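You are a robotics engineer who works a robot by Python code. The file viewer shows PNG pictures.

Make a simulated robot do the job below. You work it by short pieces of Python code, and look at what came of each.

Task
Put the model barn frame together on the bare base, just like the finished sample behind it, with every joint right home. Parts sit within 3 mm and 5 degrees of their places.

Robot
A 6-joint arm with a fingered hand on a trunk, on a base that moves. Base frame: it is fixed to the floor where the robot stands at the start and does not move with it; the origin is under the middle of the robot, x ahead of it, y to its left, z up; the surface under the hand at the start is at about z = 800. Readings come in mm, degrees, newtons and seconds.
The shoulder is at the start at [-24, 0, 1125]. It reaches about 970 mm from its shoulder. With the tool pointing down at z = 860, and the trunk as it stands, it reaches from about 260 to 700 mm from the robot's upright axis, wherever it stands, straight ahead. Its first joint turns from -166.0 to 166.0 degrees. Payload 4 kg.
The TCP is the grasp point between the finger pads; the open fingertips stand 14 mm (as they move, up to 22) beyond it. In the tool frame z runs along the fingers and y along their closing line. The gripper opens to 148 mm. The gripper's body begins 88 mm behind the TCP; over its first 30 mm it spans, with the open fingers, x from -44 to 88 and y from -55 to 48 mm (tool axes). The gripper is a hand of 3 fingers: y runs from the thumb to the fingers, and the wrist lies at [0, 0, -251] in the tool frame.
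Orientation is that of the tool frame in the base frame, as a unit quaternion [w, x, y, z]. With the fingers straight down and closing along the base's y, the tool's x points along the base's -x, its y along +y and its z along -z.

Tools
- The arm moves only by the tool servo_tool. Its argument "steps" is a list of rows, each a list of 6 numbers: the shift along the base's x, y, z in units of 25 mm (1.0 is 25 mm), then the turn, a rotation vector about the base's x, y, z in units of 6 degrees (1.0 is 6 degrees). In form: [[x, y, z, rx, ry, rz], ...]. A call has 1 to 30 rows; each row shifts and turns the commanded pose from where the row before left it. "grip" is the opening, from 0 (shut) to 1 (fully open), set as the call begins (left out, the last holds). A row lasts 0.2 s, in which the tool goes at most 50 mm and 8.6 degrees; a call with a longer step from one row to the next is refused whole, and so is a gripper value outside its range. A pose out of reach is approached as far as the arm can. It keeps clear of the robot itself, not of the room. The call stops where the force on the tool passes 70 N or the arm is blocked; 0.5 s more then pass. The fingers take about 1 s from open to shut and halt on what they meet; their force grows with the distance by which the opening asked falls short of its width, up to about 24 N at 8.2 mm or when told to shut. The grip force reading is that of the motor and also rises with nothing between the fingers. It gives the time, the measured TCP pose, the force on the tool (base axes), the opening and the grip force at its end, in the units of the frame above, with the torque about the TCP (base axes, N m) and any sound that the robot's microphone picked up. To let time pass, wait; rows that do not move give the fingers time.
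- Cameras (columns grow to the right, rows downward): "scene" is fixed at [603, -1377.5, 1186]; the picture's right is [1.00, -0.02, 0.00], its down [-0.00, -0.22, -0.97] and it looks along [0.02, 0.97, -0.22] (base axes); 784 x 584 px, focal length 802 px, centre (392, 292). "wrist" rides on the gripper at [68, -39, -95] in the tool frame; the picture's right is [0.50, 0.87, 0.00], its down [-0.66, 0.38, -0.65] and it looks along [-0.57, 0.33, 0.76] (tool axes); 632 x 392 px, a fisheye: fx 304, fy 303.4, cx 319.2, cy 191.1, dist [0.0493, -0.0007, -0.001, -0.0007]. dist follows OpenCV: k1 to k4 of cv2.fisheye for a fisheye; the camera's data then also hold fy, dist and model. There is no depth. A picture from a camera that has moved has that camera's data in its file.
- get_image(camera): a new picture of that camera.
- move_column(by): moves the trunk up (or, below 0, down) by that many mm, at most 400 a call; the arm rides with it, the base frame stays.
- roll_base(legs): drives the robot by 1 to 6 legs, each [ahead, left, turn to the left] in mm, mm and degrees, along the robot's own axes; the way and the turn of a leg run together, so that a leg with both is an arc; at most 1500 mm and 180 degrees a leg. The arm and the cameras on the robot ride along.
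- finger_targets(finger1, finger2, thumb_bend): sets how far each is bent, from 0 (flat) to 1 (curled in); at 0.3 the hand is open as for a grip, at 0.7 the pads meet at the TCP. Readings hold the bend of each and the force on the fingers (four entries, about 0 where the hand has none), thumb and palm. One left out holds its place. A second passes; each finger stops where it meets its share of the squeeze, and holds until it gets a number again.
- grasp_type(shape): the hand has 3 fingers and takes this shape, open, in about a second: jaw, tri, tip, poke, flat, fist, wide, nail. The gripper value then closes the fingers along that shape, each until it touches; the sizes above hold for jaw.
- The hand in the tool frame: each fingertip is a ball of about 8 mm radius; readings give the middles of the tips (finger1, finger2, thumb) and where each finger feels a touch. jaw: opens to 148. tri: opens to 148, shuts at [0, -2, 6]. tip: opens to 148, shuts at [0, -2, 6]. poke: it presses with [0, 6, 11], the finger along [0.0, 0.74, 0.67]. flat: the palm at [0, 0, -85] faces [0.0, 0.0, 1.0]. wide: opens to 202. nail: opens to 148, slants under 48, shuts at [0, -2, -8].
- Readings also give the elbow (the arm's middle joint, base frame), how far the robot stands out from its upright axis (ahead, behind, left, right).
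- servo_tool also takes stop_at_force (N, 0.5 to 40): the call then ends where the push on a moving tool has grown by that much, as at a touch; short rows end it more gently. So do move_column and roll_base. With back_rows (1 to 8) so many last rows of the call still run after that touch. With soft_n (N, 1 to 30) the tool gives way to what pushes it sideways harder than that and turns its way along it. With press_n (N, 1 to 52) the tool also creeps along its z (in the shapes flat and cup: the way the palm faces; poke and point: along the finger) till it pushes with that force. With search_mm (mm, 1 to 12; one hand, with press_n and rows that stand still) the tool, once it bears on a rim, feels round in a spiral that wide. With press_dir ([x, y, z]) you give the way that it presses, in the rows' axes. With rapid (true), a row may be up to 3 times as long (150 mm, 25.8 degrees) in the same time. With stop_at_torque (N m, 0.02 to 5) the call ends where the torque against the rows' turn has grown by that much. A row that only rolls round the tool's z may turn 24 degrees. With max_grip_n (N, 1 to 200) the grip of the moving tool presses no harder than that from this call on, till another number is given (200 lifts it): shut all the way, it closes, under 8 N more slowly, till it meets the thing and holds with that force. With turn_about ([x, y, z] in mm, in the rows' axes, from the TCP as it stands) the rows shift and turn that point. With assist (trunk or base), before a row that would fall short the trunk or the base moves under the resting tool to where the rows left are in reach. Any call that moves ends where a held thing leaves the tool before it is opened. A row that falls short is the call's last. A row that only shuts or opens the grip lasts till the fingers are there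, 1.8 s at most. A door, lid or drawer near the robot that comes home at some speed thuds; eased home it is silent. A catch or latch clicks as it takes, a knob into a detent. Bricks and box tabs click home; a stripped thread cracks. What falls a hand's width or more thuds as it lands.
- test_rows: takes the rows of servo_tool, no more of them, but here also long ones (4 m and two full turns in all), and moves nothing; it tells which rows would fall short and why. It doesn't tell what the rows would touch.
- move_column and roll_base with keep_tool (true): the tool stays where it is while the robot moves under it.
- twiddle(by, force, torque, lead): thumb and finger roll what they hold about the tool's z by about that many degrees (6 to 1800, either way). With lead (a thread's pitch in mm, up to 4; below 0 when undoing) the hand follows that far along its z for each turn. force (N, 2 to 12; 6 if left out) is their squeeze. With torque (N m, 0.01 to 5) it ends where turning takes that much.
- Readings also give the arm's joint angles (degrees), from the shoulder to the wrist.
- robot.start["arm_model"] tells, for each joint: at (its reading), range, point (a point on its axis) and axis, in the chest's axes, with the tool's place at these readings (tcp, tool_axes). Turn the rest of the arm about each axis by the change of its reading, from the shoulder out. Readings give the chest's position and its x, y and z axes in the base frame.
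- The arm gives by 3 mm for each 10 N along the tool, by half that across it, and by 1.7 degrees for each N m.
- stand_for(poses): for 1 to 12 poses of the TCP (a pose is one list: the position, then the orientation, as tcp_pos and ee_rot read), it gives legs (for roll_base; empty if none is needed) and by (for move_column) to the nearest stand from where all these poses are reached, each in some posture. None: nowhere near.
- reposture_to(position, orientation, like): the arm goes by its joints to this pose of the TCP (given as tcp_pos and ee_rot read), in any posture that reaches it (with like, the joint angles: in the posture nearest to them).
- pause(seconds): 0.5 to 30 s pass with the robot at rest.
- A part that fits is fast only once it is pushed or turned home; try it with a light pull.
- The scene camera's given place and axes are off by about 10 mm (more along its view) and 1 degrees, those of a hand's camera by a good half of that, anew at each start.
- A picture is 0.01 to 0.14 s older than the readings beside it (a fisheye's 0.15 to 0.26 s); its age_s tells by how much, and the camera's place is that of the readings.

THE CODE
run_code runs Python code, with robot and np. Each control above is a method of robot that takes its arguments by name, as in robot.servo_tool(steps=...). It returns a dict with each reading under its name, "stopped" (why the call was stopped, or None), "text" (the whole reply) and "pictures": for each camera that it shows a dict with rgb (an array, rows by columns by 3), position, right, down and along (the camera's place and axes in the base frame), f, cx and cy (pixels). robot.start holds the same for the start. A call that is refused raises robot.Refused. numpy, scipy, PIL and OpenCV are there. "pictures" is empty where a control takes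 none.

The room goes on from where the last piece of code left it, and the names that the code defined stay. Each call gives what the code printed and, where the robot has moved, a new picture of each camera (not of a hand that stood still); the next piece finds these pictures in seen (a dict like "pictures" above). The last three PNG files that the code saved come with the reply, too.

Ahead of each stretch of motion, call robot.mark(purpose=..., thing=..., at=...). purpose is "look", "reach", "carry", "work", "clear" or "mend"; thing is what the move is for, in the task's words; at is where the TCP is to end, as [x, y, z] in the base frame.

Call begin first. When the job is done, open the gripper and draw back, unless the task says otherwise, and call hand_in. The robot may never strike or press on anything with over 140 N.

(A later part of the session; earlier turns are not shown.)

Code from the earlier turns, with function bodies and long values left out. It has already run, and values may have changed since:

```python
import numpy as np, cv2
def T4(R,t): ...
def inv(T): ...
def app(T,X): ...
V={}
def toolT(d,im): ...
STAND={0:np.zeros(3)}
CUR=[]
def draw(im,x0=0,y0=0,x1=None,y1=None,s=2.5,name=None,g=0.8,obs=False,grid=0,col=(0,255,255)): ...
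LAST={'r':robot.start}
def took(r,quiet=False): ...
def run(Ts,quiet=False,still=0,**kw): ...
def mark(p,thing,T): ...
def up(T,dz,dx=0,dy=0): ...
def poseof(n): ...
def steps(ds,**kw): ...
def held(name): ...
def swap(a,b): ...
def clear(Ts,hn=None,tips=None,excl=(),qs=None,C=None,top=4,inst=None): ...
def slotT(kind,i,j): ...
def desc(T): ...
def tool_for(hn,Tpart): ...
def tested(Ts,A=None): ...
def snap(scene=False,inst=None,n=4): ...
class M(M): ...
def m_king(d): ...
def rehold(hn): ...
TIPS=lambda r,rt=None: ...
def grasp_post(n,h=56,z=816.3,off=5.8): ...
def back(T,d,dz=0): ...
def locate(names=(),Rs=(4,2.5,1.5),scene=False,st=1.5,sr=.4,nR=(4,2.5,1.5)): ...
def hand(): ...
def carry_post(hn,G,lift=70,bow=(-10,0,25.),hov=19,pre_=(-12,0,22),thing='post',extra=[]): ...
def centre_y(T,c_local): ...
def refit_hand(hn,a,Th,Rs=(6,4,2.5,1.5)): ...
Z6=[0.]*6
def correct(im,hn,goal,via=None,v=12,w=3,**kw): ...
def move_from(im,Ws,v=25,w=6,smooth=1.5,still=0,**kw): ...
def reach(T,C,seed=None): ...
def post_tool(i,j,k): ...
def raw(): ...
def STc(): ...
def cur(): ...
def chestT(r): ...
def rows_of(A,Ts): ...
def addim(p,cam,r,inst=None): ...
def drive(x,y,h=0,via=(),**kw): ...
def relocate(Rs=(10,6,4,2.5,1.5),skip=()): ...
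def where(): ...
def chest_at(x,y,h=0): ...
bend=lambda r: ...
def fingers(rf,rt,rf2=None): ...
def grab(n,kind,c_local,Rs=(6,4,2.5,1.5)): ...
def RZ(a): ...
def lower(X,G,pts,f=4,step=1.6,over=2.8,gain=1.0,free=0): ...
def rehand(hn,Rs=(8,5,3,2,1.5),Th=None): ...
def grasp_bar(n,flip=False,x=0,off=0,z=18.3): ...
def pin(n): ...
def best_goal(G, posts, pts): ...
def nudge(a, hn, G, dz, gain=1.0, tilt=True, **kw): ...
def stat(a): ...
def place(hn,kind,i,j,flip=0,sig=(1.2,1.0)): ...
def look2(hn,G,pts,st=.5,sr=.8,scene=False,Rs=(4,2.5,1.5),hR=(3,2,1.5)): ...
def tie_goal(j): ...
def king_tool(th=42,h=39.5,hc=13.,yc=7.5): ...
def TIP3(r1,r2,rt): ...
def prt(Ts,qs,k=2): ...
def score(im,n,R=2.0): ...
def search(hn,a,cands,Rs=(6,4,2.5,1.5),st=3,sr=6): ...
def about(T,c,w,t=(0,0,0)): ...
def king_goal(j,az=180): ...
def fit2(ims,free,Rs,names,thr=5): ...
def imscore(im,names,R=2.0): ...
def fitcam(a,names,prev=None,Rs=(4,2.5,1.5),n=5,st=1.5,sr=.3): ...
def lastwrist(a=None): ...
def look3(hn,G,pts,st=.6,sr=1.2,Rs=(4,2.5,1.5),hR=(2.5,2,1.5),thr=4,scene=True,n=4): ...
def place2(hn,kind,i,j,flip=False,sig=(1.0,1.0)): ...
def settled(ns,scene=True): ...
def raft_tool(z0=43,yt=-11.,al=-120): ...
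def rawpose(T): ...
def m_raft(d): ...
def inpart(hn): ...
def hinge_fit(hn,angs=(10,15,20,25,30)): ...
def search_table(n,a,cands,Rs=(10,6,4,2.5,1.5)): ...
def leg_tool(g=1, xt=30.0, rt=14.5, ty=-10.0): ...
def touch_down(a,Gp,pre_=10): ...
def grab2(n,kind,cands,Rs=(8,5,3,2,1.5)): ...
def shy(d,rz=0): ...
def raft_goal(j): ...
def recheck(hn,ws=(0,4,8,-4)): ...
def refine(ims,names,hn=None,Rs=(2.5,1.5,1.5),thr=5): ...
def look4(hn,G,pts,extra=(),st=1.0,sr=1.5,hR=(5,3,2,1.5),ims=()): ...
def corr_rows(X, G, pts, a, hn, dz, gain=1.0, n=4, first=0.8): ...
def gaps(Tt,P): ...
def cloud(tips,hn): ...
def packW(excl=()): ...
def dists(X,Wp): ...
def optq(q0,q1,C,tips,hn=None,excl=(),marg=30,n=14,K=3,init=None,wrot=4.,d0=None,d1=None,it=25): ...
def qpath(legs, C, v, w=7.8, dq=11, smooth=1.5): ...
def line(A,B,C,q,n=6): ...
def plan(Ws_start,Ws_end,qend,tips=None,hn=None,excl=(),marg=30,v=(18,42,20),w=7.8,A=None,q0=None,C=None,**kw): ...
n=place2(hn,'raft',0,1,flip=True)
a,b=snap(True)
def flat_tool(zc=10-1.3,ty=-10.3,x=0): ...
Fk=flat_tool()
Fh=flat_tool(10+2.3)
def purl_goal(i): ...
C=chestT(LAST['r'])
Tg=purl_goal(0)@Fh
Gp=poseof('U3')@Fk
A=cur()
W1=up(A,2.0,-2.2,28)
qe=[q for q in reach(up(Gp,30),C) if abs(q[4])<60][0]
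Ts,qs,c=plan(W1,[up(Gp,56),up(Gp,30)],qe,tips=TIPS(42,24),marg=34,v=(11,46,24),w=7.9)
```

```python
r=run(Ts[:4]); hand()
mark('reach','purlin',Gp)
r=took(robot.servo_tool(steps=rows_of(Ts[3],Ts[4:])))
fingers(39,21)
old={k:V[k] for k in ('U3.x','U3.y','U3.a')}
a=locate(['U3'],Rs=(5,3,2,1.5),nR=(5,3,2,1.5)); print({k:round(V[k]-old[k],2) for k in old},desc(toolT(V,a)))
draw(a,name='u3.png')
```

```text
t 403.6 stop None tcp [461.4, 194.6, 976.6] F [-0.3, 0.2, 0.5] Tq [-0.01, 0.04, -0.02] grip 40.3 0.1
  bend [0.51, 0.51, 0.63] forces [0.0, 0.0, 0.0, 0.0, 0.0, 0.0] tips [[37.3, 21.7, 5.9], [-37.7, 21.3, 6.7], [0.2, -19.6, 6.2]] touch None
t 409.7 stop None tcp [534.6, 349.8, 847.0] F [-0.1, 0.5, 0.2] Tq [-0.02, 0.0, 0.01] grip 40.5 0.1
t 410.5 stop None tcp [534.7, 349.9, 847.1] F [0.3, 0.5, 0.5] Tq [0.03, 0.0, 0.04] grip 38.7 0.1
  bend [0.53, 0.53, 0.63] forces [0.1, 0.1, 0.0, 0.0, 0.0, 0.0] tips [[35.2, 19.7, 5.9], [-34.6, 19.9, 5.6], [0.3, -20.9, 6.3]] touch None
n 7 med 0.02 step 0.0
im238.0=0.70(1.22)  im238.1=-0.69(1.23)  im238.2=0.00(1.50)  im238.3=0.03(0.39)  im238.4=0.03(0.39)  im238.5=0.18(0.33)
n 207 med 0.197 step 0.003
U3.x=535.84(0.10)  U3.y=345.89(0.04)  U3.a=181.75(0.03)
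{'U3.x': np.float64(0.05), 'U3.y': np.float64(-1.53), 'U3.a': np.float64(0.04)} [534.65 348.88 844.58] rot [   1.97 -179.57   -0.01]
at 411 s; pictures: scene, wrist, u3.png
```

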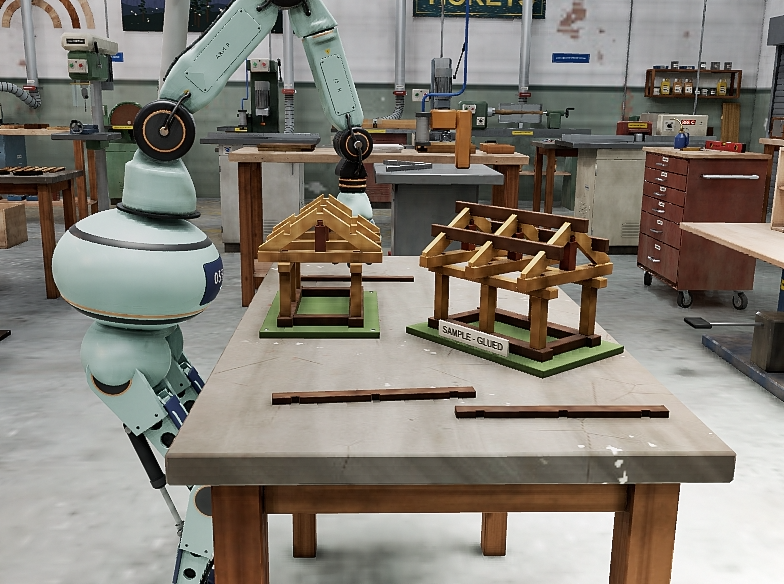

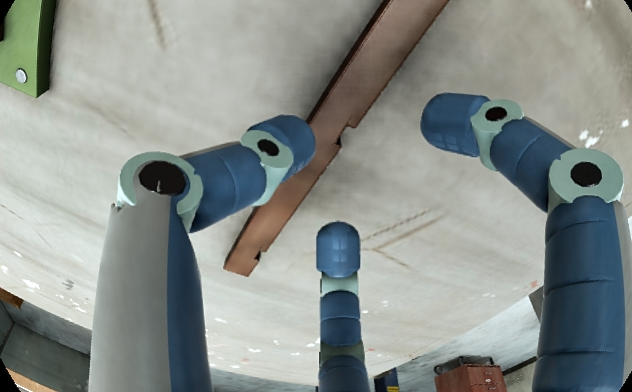

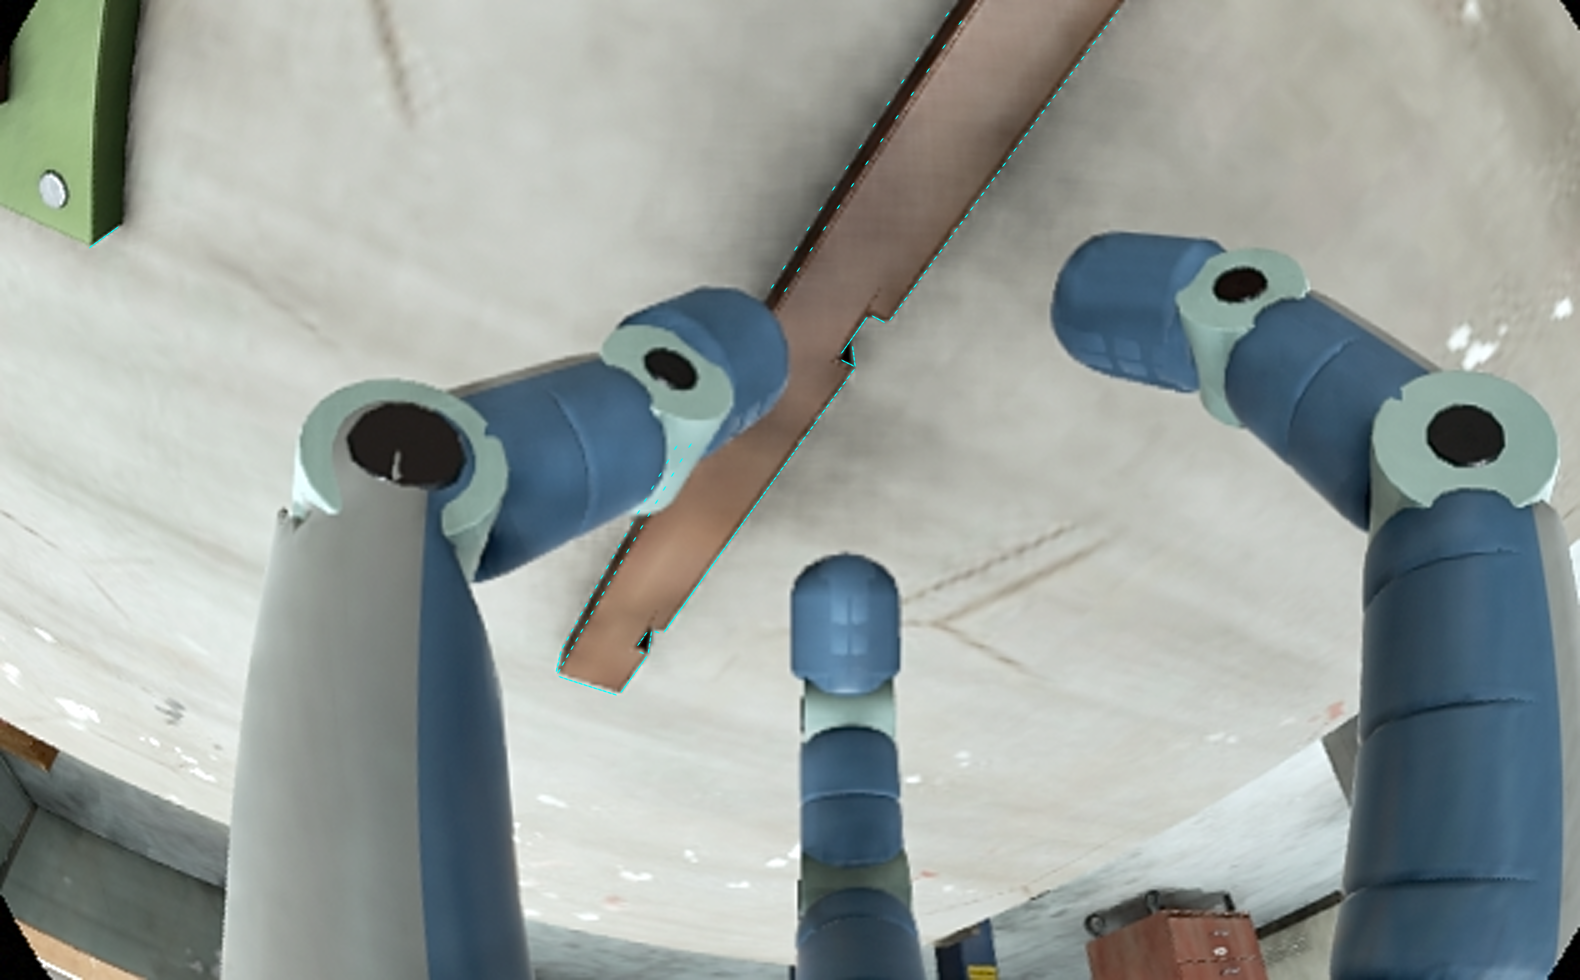

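```python
fitcam(a,['U3','base'],None,n=1); print(desc(toolT(V,a)))
def pgaps(Tt,P):
    tp=app(inv(P)@Tt,LAST['r']['fingertips']); print('  tips',tp.round(1).tolist(),'gaps',(-tp[:2,2]-8).round(1),round(tp[2,2]-28,1))
def flat_for():
    t=np.array(LAST['r']['fingertips']); return flat_tool(10+(t[:2,1].mean()+t[2,1])/2)
Gp=poseof('U3')@flat_for(); pgaps(Gp,poseof('U3'))
r=touch_down(a,Gp); hand()
r=steps([[0,0,0]]*2)
pv=lastwrist(); a=snap(); fitcam(a,list(CUR),pv,n=3); print(desc(inv(Gp)@toolT(V,a)),toolT(V,a)[2,3]-V['tz']); pgaps(toolT(V,a),poseof('U3'))
draw(a,name='u3.png')
```

```text
n 213 med 0.184 step 0.001
  cam scores [164] [ 0.85 -0.76 -0.39  0.14 -0.16  0.19]
[534.5  348.8  844.97] rot [   1.95 -179.77    0.15]
  tips [[35.2, -4.4, -10.2], [-34.6, -4.7, -10.4], [0.3, -4.0, 30.4]] gaps [2.2 2.4] 2.4
t 413.1 stop None tcp [535.6, 348.6, 814.2] F [0.3, -0.2, 0.9] Tq [-0.01, 0.01, -0.01] grip 38.4 0.6
  bend [0.53, 0.53, 0.63] forces [0.7, 0.2, 0.0, 0.1, 0.0, 0.0] tips [[35.2, 19.7, 5.9], [-34.6, 19.9, 5.6], [0.3, -20.9, 6.3]] touch [[34.0, 19.3, 14.9], None, None]
t 413.6 stop None tcp [535.5, 348.6, 814.2] F [-0.7, -0.2, 0.8] Tq [0.04, 0.0, 0.01] grip 38.2 0.7
n 233 med 0.222 step 0.039
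  cam scores [154, 153, 153] [ 1.52 -1.11 -0.45  0.03  0.02  0.09]
[0.23 0.55 0.9 ] rot [ 0.03 -0.04 -0.05] 14.402925643790468
  tips [[33.8, -2.9, -11.4], [-34.4, -3.8, -11.0], [0.5, -3.1, 29.8]] gaps [3.4 3. ] 1.8
at 414 s; pictures: scene, wrist, u3.png
```

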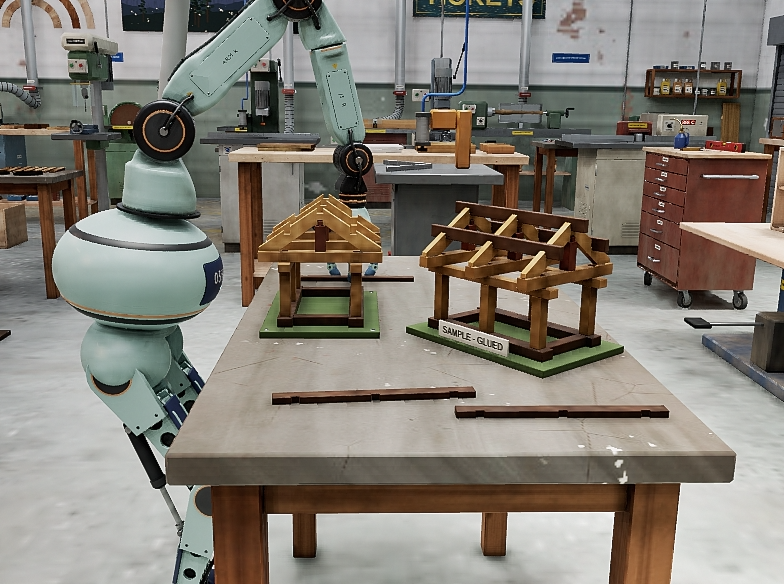

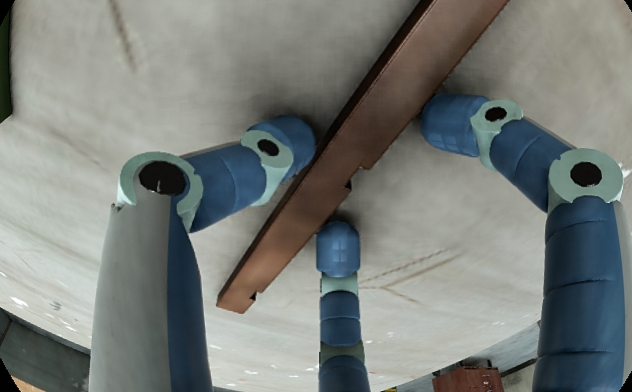

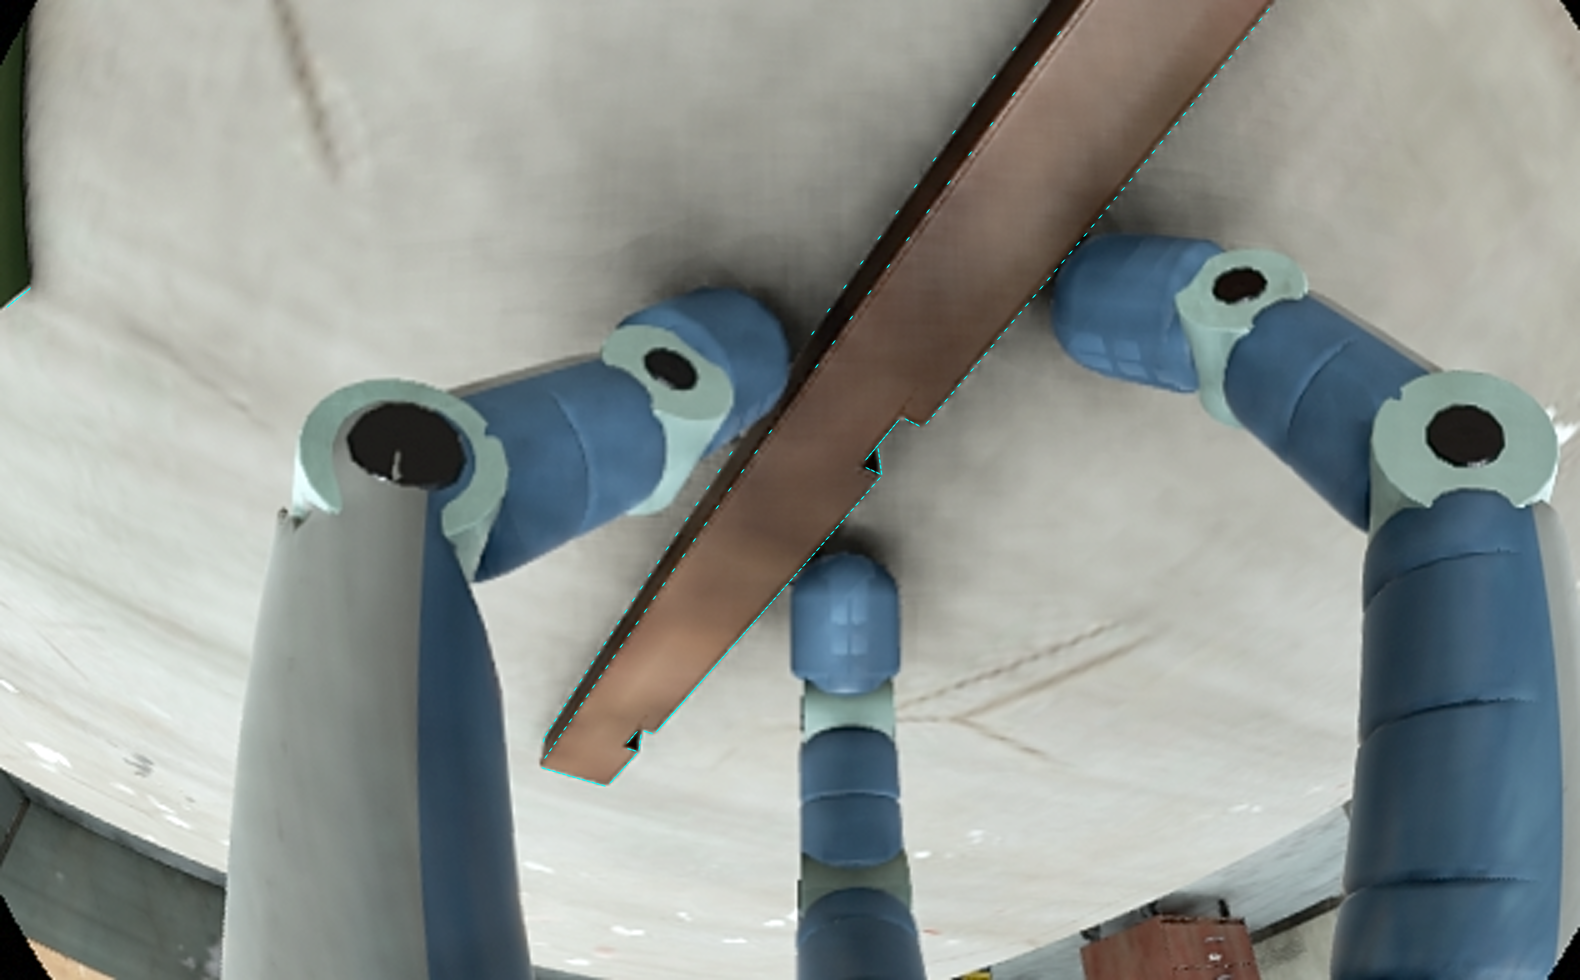

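```python
fingers(33,12.8)
hn,a=grab2('U3','purlin',[lambda T:T]+[ (lambda T,w=w,d=d: T4(np.eye(3),[0,d,0])@about(T,[0,-4,10],[w,0,0])) for w in (0,6,-6) for d in (2,-1)])
draw(a,name='u3.png')
```

```text
t 414.9 stop None tcp [535.7, 348.5, 814.7] F [0.7, -0.1, 3.0] Tq [0.03, -0.04, 0.05] grip 30.8 9.8
  bend [0.54, 0.56, 0.67] forces [2.6, 7.6, 0.0, 0.0, 9.1, 0.0] tips [[33.9, 17.8, 4.2], [-29.1, 19.4, 5.7], [-0.4, -12.5, 4.8]] touch [[33.4, 12.0, 6.3], [-29.0, 13.3, 7.3], [-1.0, -6.9, 6.0]]
n 6 med 0.038 step 0.0
  cam scores [6, 6] [ 1.05 -1.02 -0.    0.01  0.01  0.14]
  scores [169, 169, 167, 167, 167, 164, 164]
n 195 med 0.125 step 0.005
  shifted [-0.39  1.09 -3.67] rot [ 1.24 -1.39  0.13] z 14.49309497483523
  tips in part [[33.7, -6.5, -5.9], [-29.3, -5.0, -6.0], [0.1, -5.2, 25.2]] touch [[33.3, -4.3, -0.1], [-29.1, -3.3, 0.1], [-0.6, -4.2, 19.6]]
at 415 s; pictures: scene, wrist, u3.png
```

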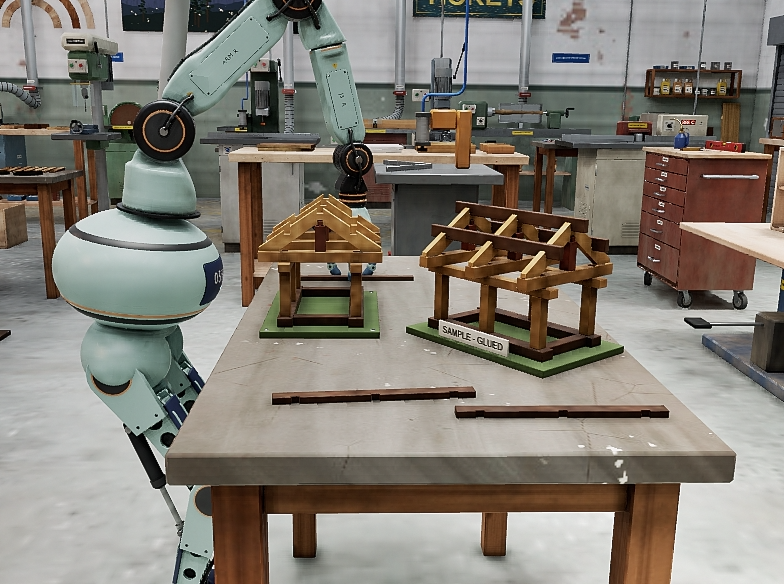

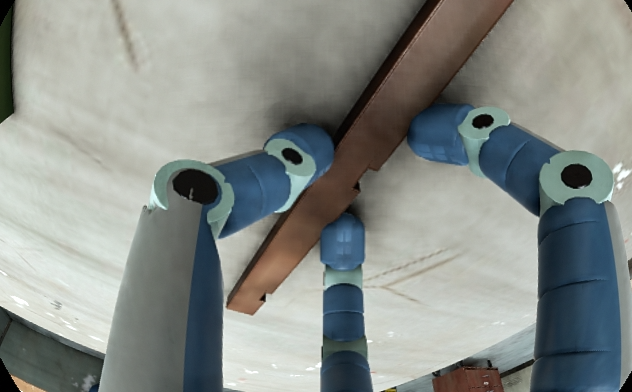

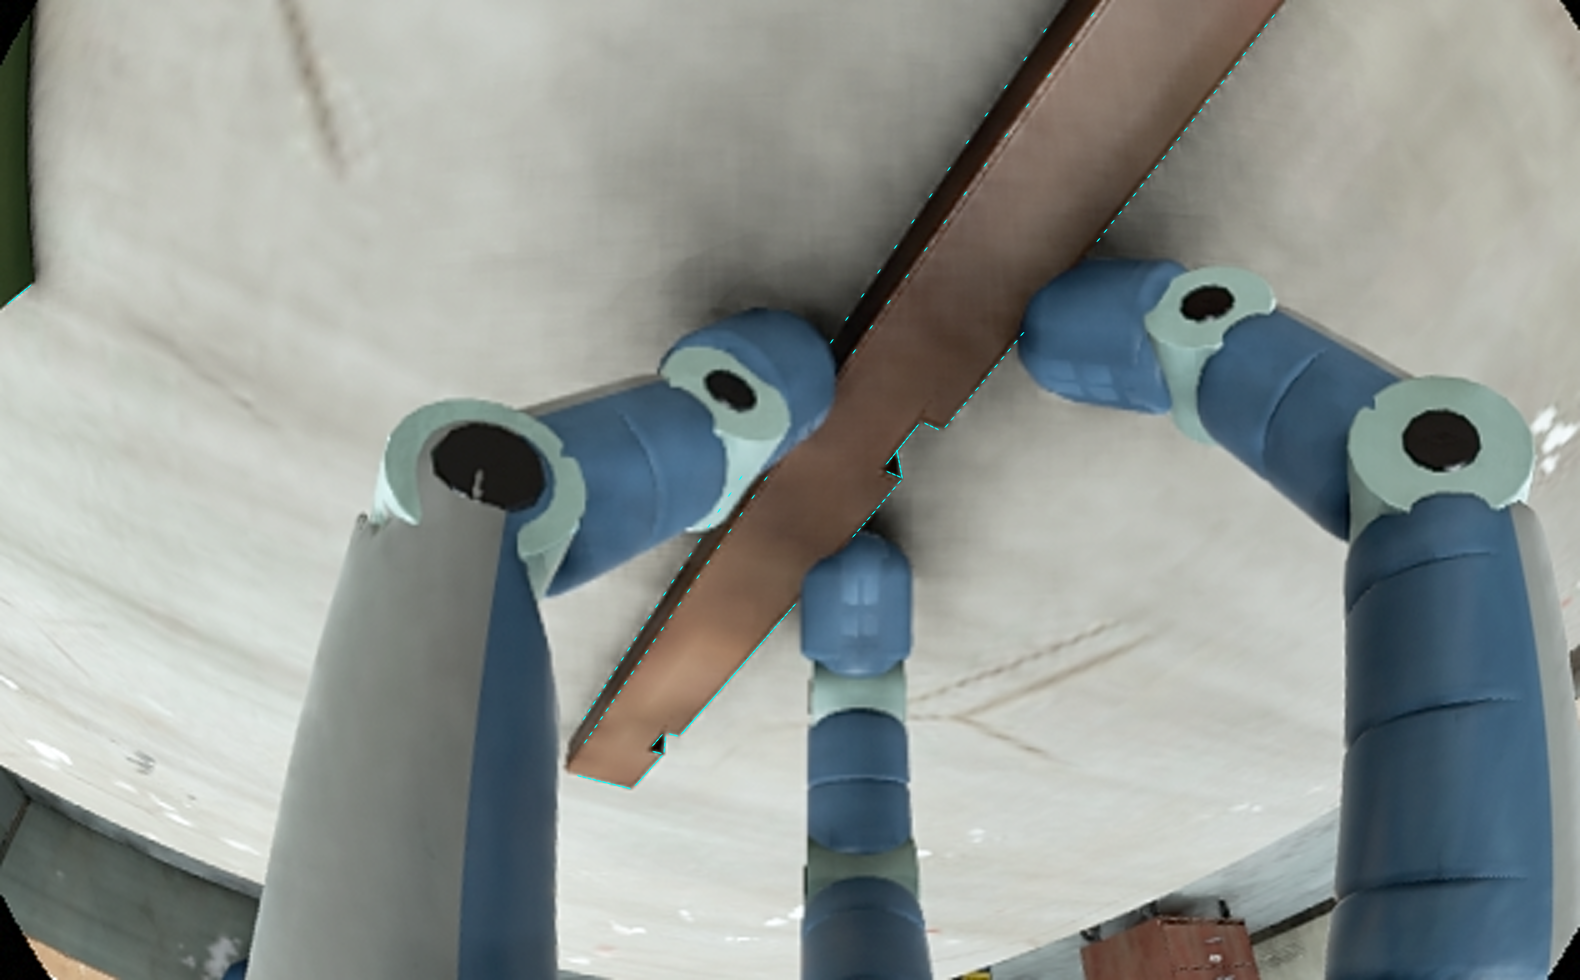

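```python
G=purl_goal(0)
mark('carry','purlin',tool_for(hn,G))
r=steps([[0,0,2],[0,0,4],[0,0,7],[0,0,10],[0,0,12],[0,0,10],[0,0,0],[0,0,0]]); hand()
def repur(hn,ws=(0,5,-5,10,-10),cam=True):
    Hprev=held(hn).copy(); hn=rehold(hn); pv=lastwrist(); a=snap()
    if cam: fitcam(a,[m for m in CUR if m!=hn],pv,n=2)
    H=search(hn,a,[T4(np.eye(3),[0,0,d])@about(Hprev,[0,-4,10],[w,0,0]) for w in ws for d in (0,1.5)],Rs=(6,4,2.5,1.5)); inpart(hn); print('  moved',desc(inv(Hprev)@H)); return hn,a
hn,a=repur(hn)
draw(a,name='u3.png')
```

```text
t 416.7 stop stopped in row 7: the held thing left the tool; the commanded pose is now the measured one tcp [534.5, 347.4, 852.5] F [0.2, 0.0, -0.3] Tq [0.02, -0.02, 0.01] grip 27.4 0.1
  bend [0.56, 0.56, 0.67] forces [0.0, 0.0, 0.1, 0.0, 0.0, 0.0] tips [[30.0, 17.0, 6.5], [-28.8, 17.1, 6.1], [0.0, -13.1, 6.4]] touch None
n 7 med 0.044 step 0.0
  cam scores [7, 7] [ 0.67 -0.66 -0.    0.02  0.02  0.09]
  scores [6, 5, 5, 5, 4, 4, 4, 4, 4, 3]
n 17 med 0.577 step 0.048
  tips in part [[29.9, -1.3, -4.2], [-28.8, -2.4, -4.5], [-0.0, -6.9, 25.4]] touch []
  moved [ 0.   -1.73 -0.46] rot [-10.98   1.39  -0.63]
at 417 s; pictures: scene, wrist, u3.png
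```

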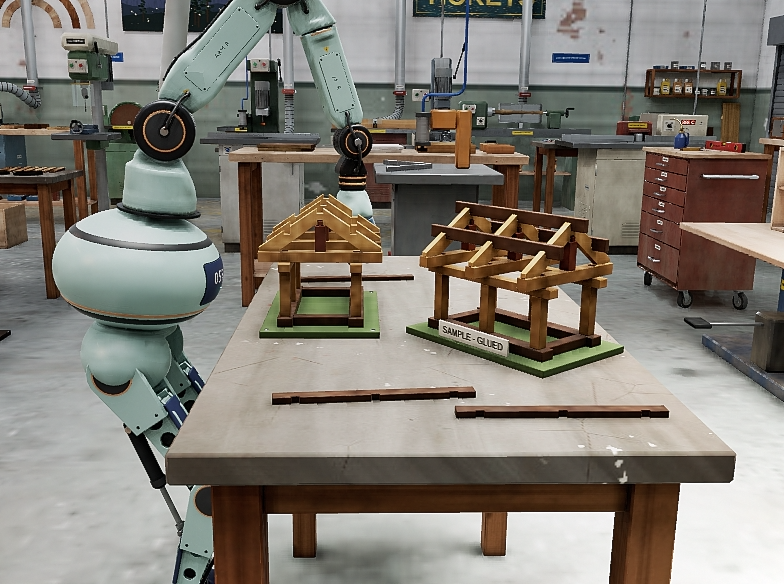

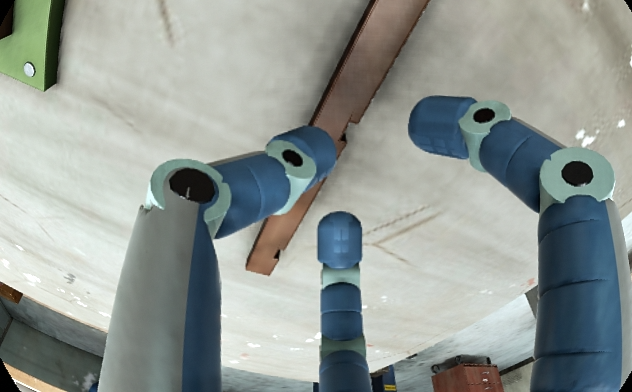

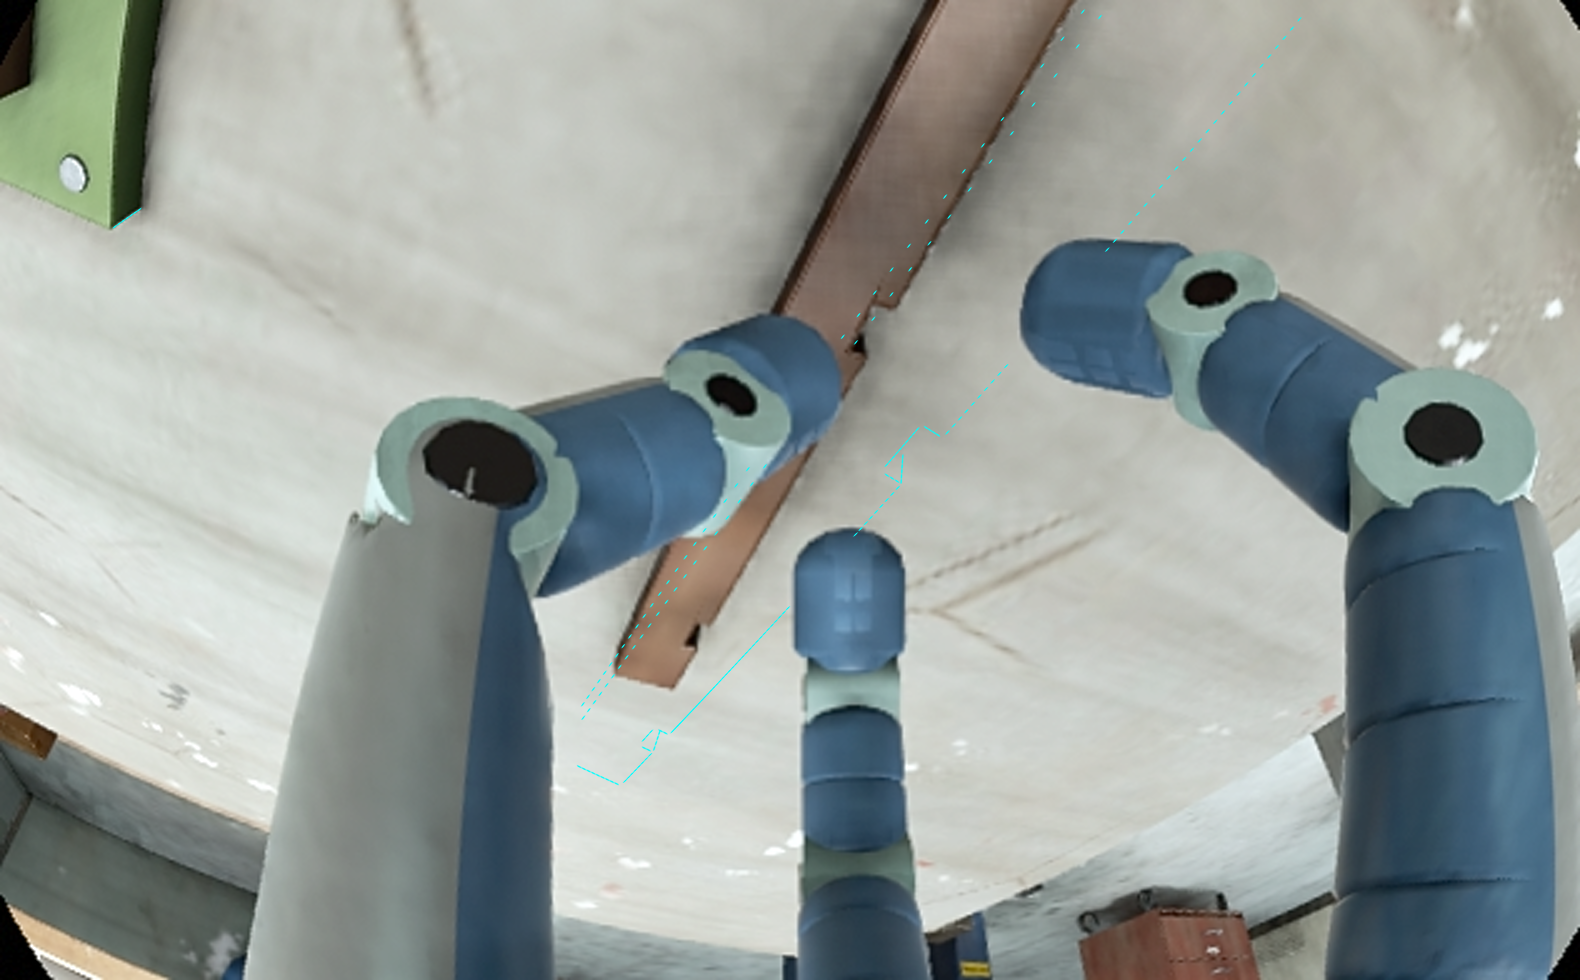

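```python
swap(hn,'U3'); a['inst']=list(CUR)
search_table('U3',a,[(536,347+dy,181.7+da) for dy in (0,5) for da in (0,3,6,9,-4)])
draw(a,name='u3.png')
print(robot.start['text'][:3000])
```

```text
[155, 155, 154, 154, 154, 154, 154, 18, 15, 11]
n 186 med 0.181 step 0.0
U3.x=537.22(0.09)  U3.y=346.47(0.04)  U3.a=188.31(0.03)
time_s: 0.0
tcp_pos: [435.4, -145.8, 1039.2]
ee_rot: [0.0, 0.0, 1.0, 0.0]
force: [0.0, -0.5, -0.5]
wrist_torque: [-0.02, 0.02, -0.03]
grip_width: 147.7
finger_force: 0.1
shape: jaw
bend: [0.3, 0.3, 0.3]
finger forces: [0.1, 0.0, 0.0, 0.0, 0.0, 0.0]
fingertips: [[70.7, 40.7, 6.5], [-70.7, 40.7, 5.9], [0.2, -82.1, 6.3]]
joint angles: [18.5, 15.1, 0.0, 102.9, 2.9, 54.9, -110.0]
elbow: [150.6, -40.7, 1456.9]
trunk travel left (down, up): [-275.0, 42.0]
robot x, y, heading: [1.2, 0.9, 0.1]
stands out: [518.0, 278.0, 350.0, 260.0]
chest position: [-55.0, 0.7, 1130.0]
chest axes: [[0.9912, 0.0, -0.1322], [0.0, 1.0, 0.0], [0.1322, 0.0, 0.9912]]
at 417 s; pictures: u3.png
```

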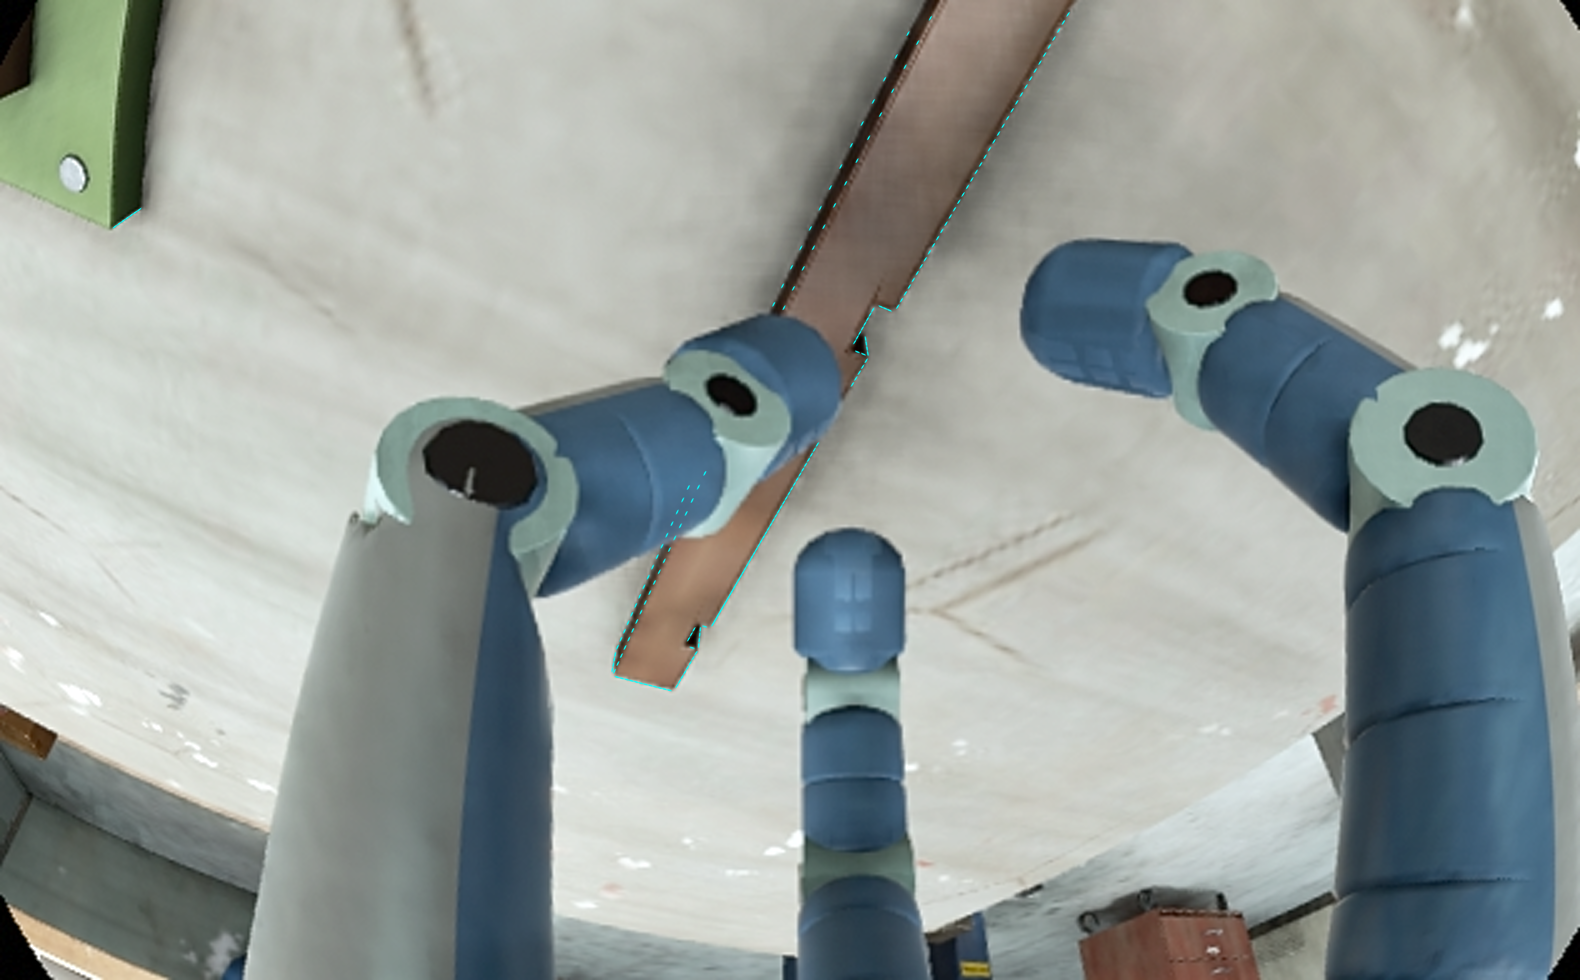

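```python
Gp=poseof('U3')@flat_tool(10-31/4)
mark('mend','purlin',Gp)
r=took(robot.grasp_type(shape='nail')); hand()
a=snap()
r=move_from(a,[up(Gp,22)],v=4,w=2,smooth=1,still=2,grip=46/148); hand()
pv=lastwrist(); a=snap(); fitcam(a,list(CUR),pv,n=2); print(desc(inv(Gp)@toolT(V,a))); pgaps(toolT(V,a),poseof('U3'))
draw(a,name='u3.png')
```

```text
t 417.6 stop None tcp [534.4, 347.4, 852.5] F [-0.3, -0.1, 0.2] Tq [0.0, 0.01, 0.01] grip 140.6 0.0
  bend [0.3, 0.31, 0.32] forces [0.1, 0.0, 0.1, 0.1, 0.0, 0.0] tips [[70.1, 40.3, 5.4], [-69.6, 40.1, 6.0], [0.5, -81.0, 6.1]] touch None
t 419.5 stop None tcp [536.2, 355.2, 836.8] F [-0.3, -0.4, 0.5] Tq [-0.02, -0.01, -0.01] grip 52.3 0.2
  bend [0.61, 0.61, 0.44] forces [0.1, 0.0, 0.1, 0.0, 0.1, 0.0] tips [[26.5, 15.9, -7.7], [-27.3, 14.7, -7.2], [0.6, -33.1, -5.1]] touch None
n 230 med 0.157 step 0.0
  cam scores [186, 186] [ 0.94 -1.03 -0.71  0.05 -0.07  0.1 ]
[  0.24  -0.02 -21.61] rot [ 0.06 -0.12  0.39]
  tips [[26.6, -39.5, -13.8], [-27.1, -39.2, -12.2], [1.1, -37.0, 35.4]] gaps [5.8 4.2] 7.4
at 419 s; pictures: scene, wrist, u3.png
```

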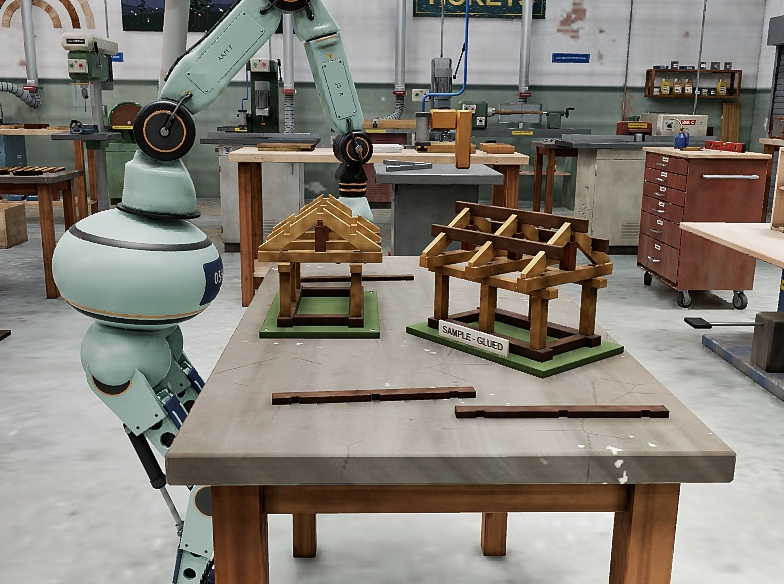

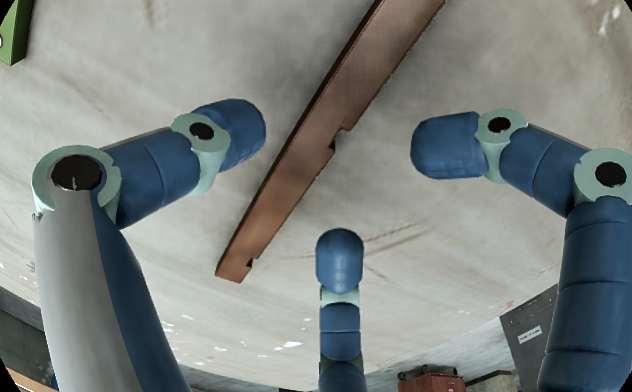

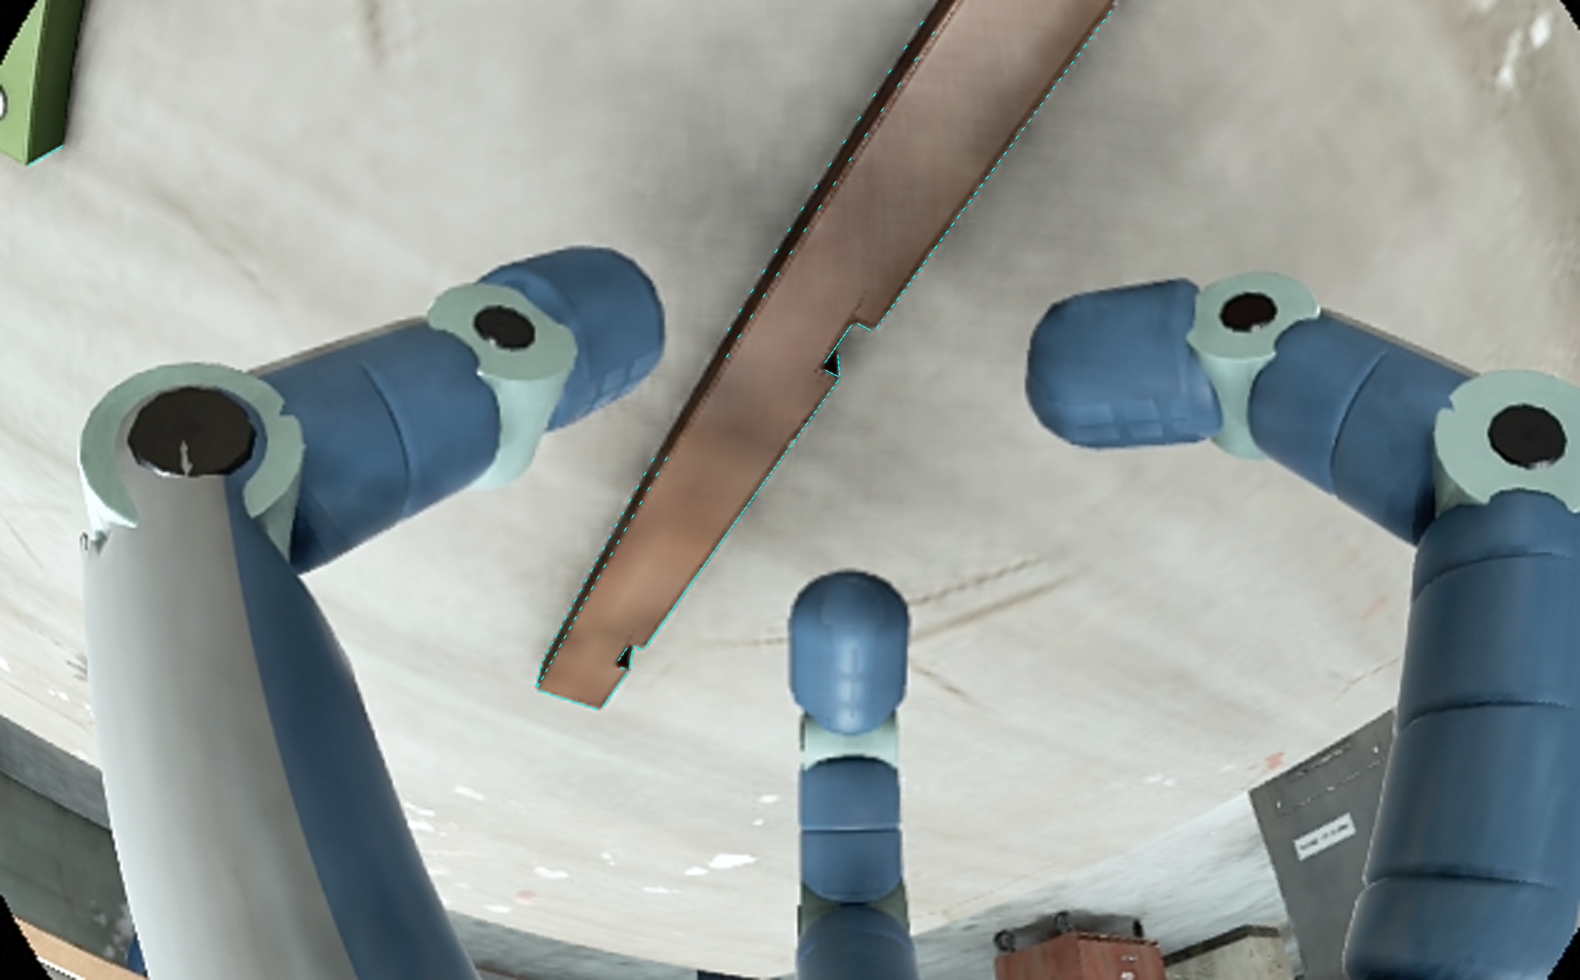

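```python
Gn=poseof('U3')@flat_tool(10-8.6,ty=5-6.0)   # TCP 6 mm over the table
r=move_from(a,[up(Gn,8),Gn],v=[9,4],smooth=1,stop_at_force=3); hand()
r=took(robot.servo_tool(steps=[Z6]*3,press_n=3)); hand(); print(r['text'][-300:])
pv=lastwrist(); a=snap(); fitcam(a,list(CUR),pv,n=2); print(desc(inv(Gn)@toolT(V,a)),toolT(V,a)[2,3]-V['tz']); pgaps(toolT(V,a),poseof('U3'))
draw(a,name='u3.png')
```

```text
t 421.3 stop None tcp [534.3, 357.5, 806.6] F [1.2, -0.3, -0.4] Tq [-0.01, 0.01, -0.02] grip 47.2 0.1
  bend [0.61, 0.61, 0.5] forces [0.0, 0.0, 0.0, 0.0, 0.0, 0.0] tips [[26.5, 15.9, -7.7], [-27.3, 14.7, -7.2], [-0.6, -31.4, -8.6]] touch None
t 422.2 stop None tcp [535.4, 356.7, 804.8] F [-0.1, 0.0, -0.4] Tq [0.0, 0.0, 0.01] grip 47.2 0.0
  bend [0.61, 0.61, 0.5] forces [0.0, 0.0, 0.1, 0.0, 0.1, 0.1] tips [[26.5, 15.9, -7.7], [-27.3, 14.7, -7.2], [-0.6, -31.4, -8.6]] touch None
the tool's z of: [250.0, -90.0]
trunk travel left (down, up): [-275.0, 42.0]
robot x, y, heading: [184.3, 265.7, 0.2]
stands out: [418.0, 278.0, 350.0, 260.0]
chest position: [133.2, 267.3, 1129.2]
chest axes: [[0.9912, 0.0051, -0.1322], [-0.0052, 1.0, 0.0], [0.1322, 0.0007, 0.9912]]
stops so far: 1
n 241 med 0.172 step 0.001
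  cam scores [174, 174] [ 0.86 -1.18 -1.88  0.06  0.17  0.14]
[ 0.71 -0.15  0.56] rot [ 0.09  0.03 -0.12] 5.444618583496663
  tips [[27.2, -8.1, -14.3], [-26.6, -7.6, -13.2], [0.0, -9.1, 32.9]] gaps [6.3 5.2] 4.9
at 422 s; pictures: scene, wrist, u3.png
```

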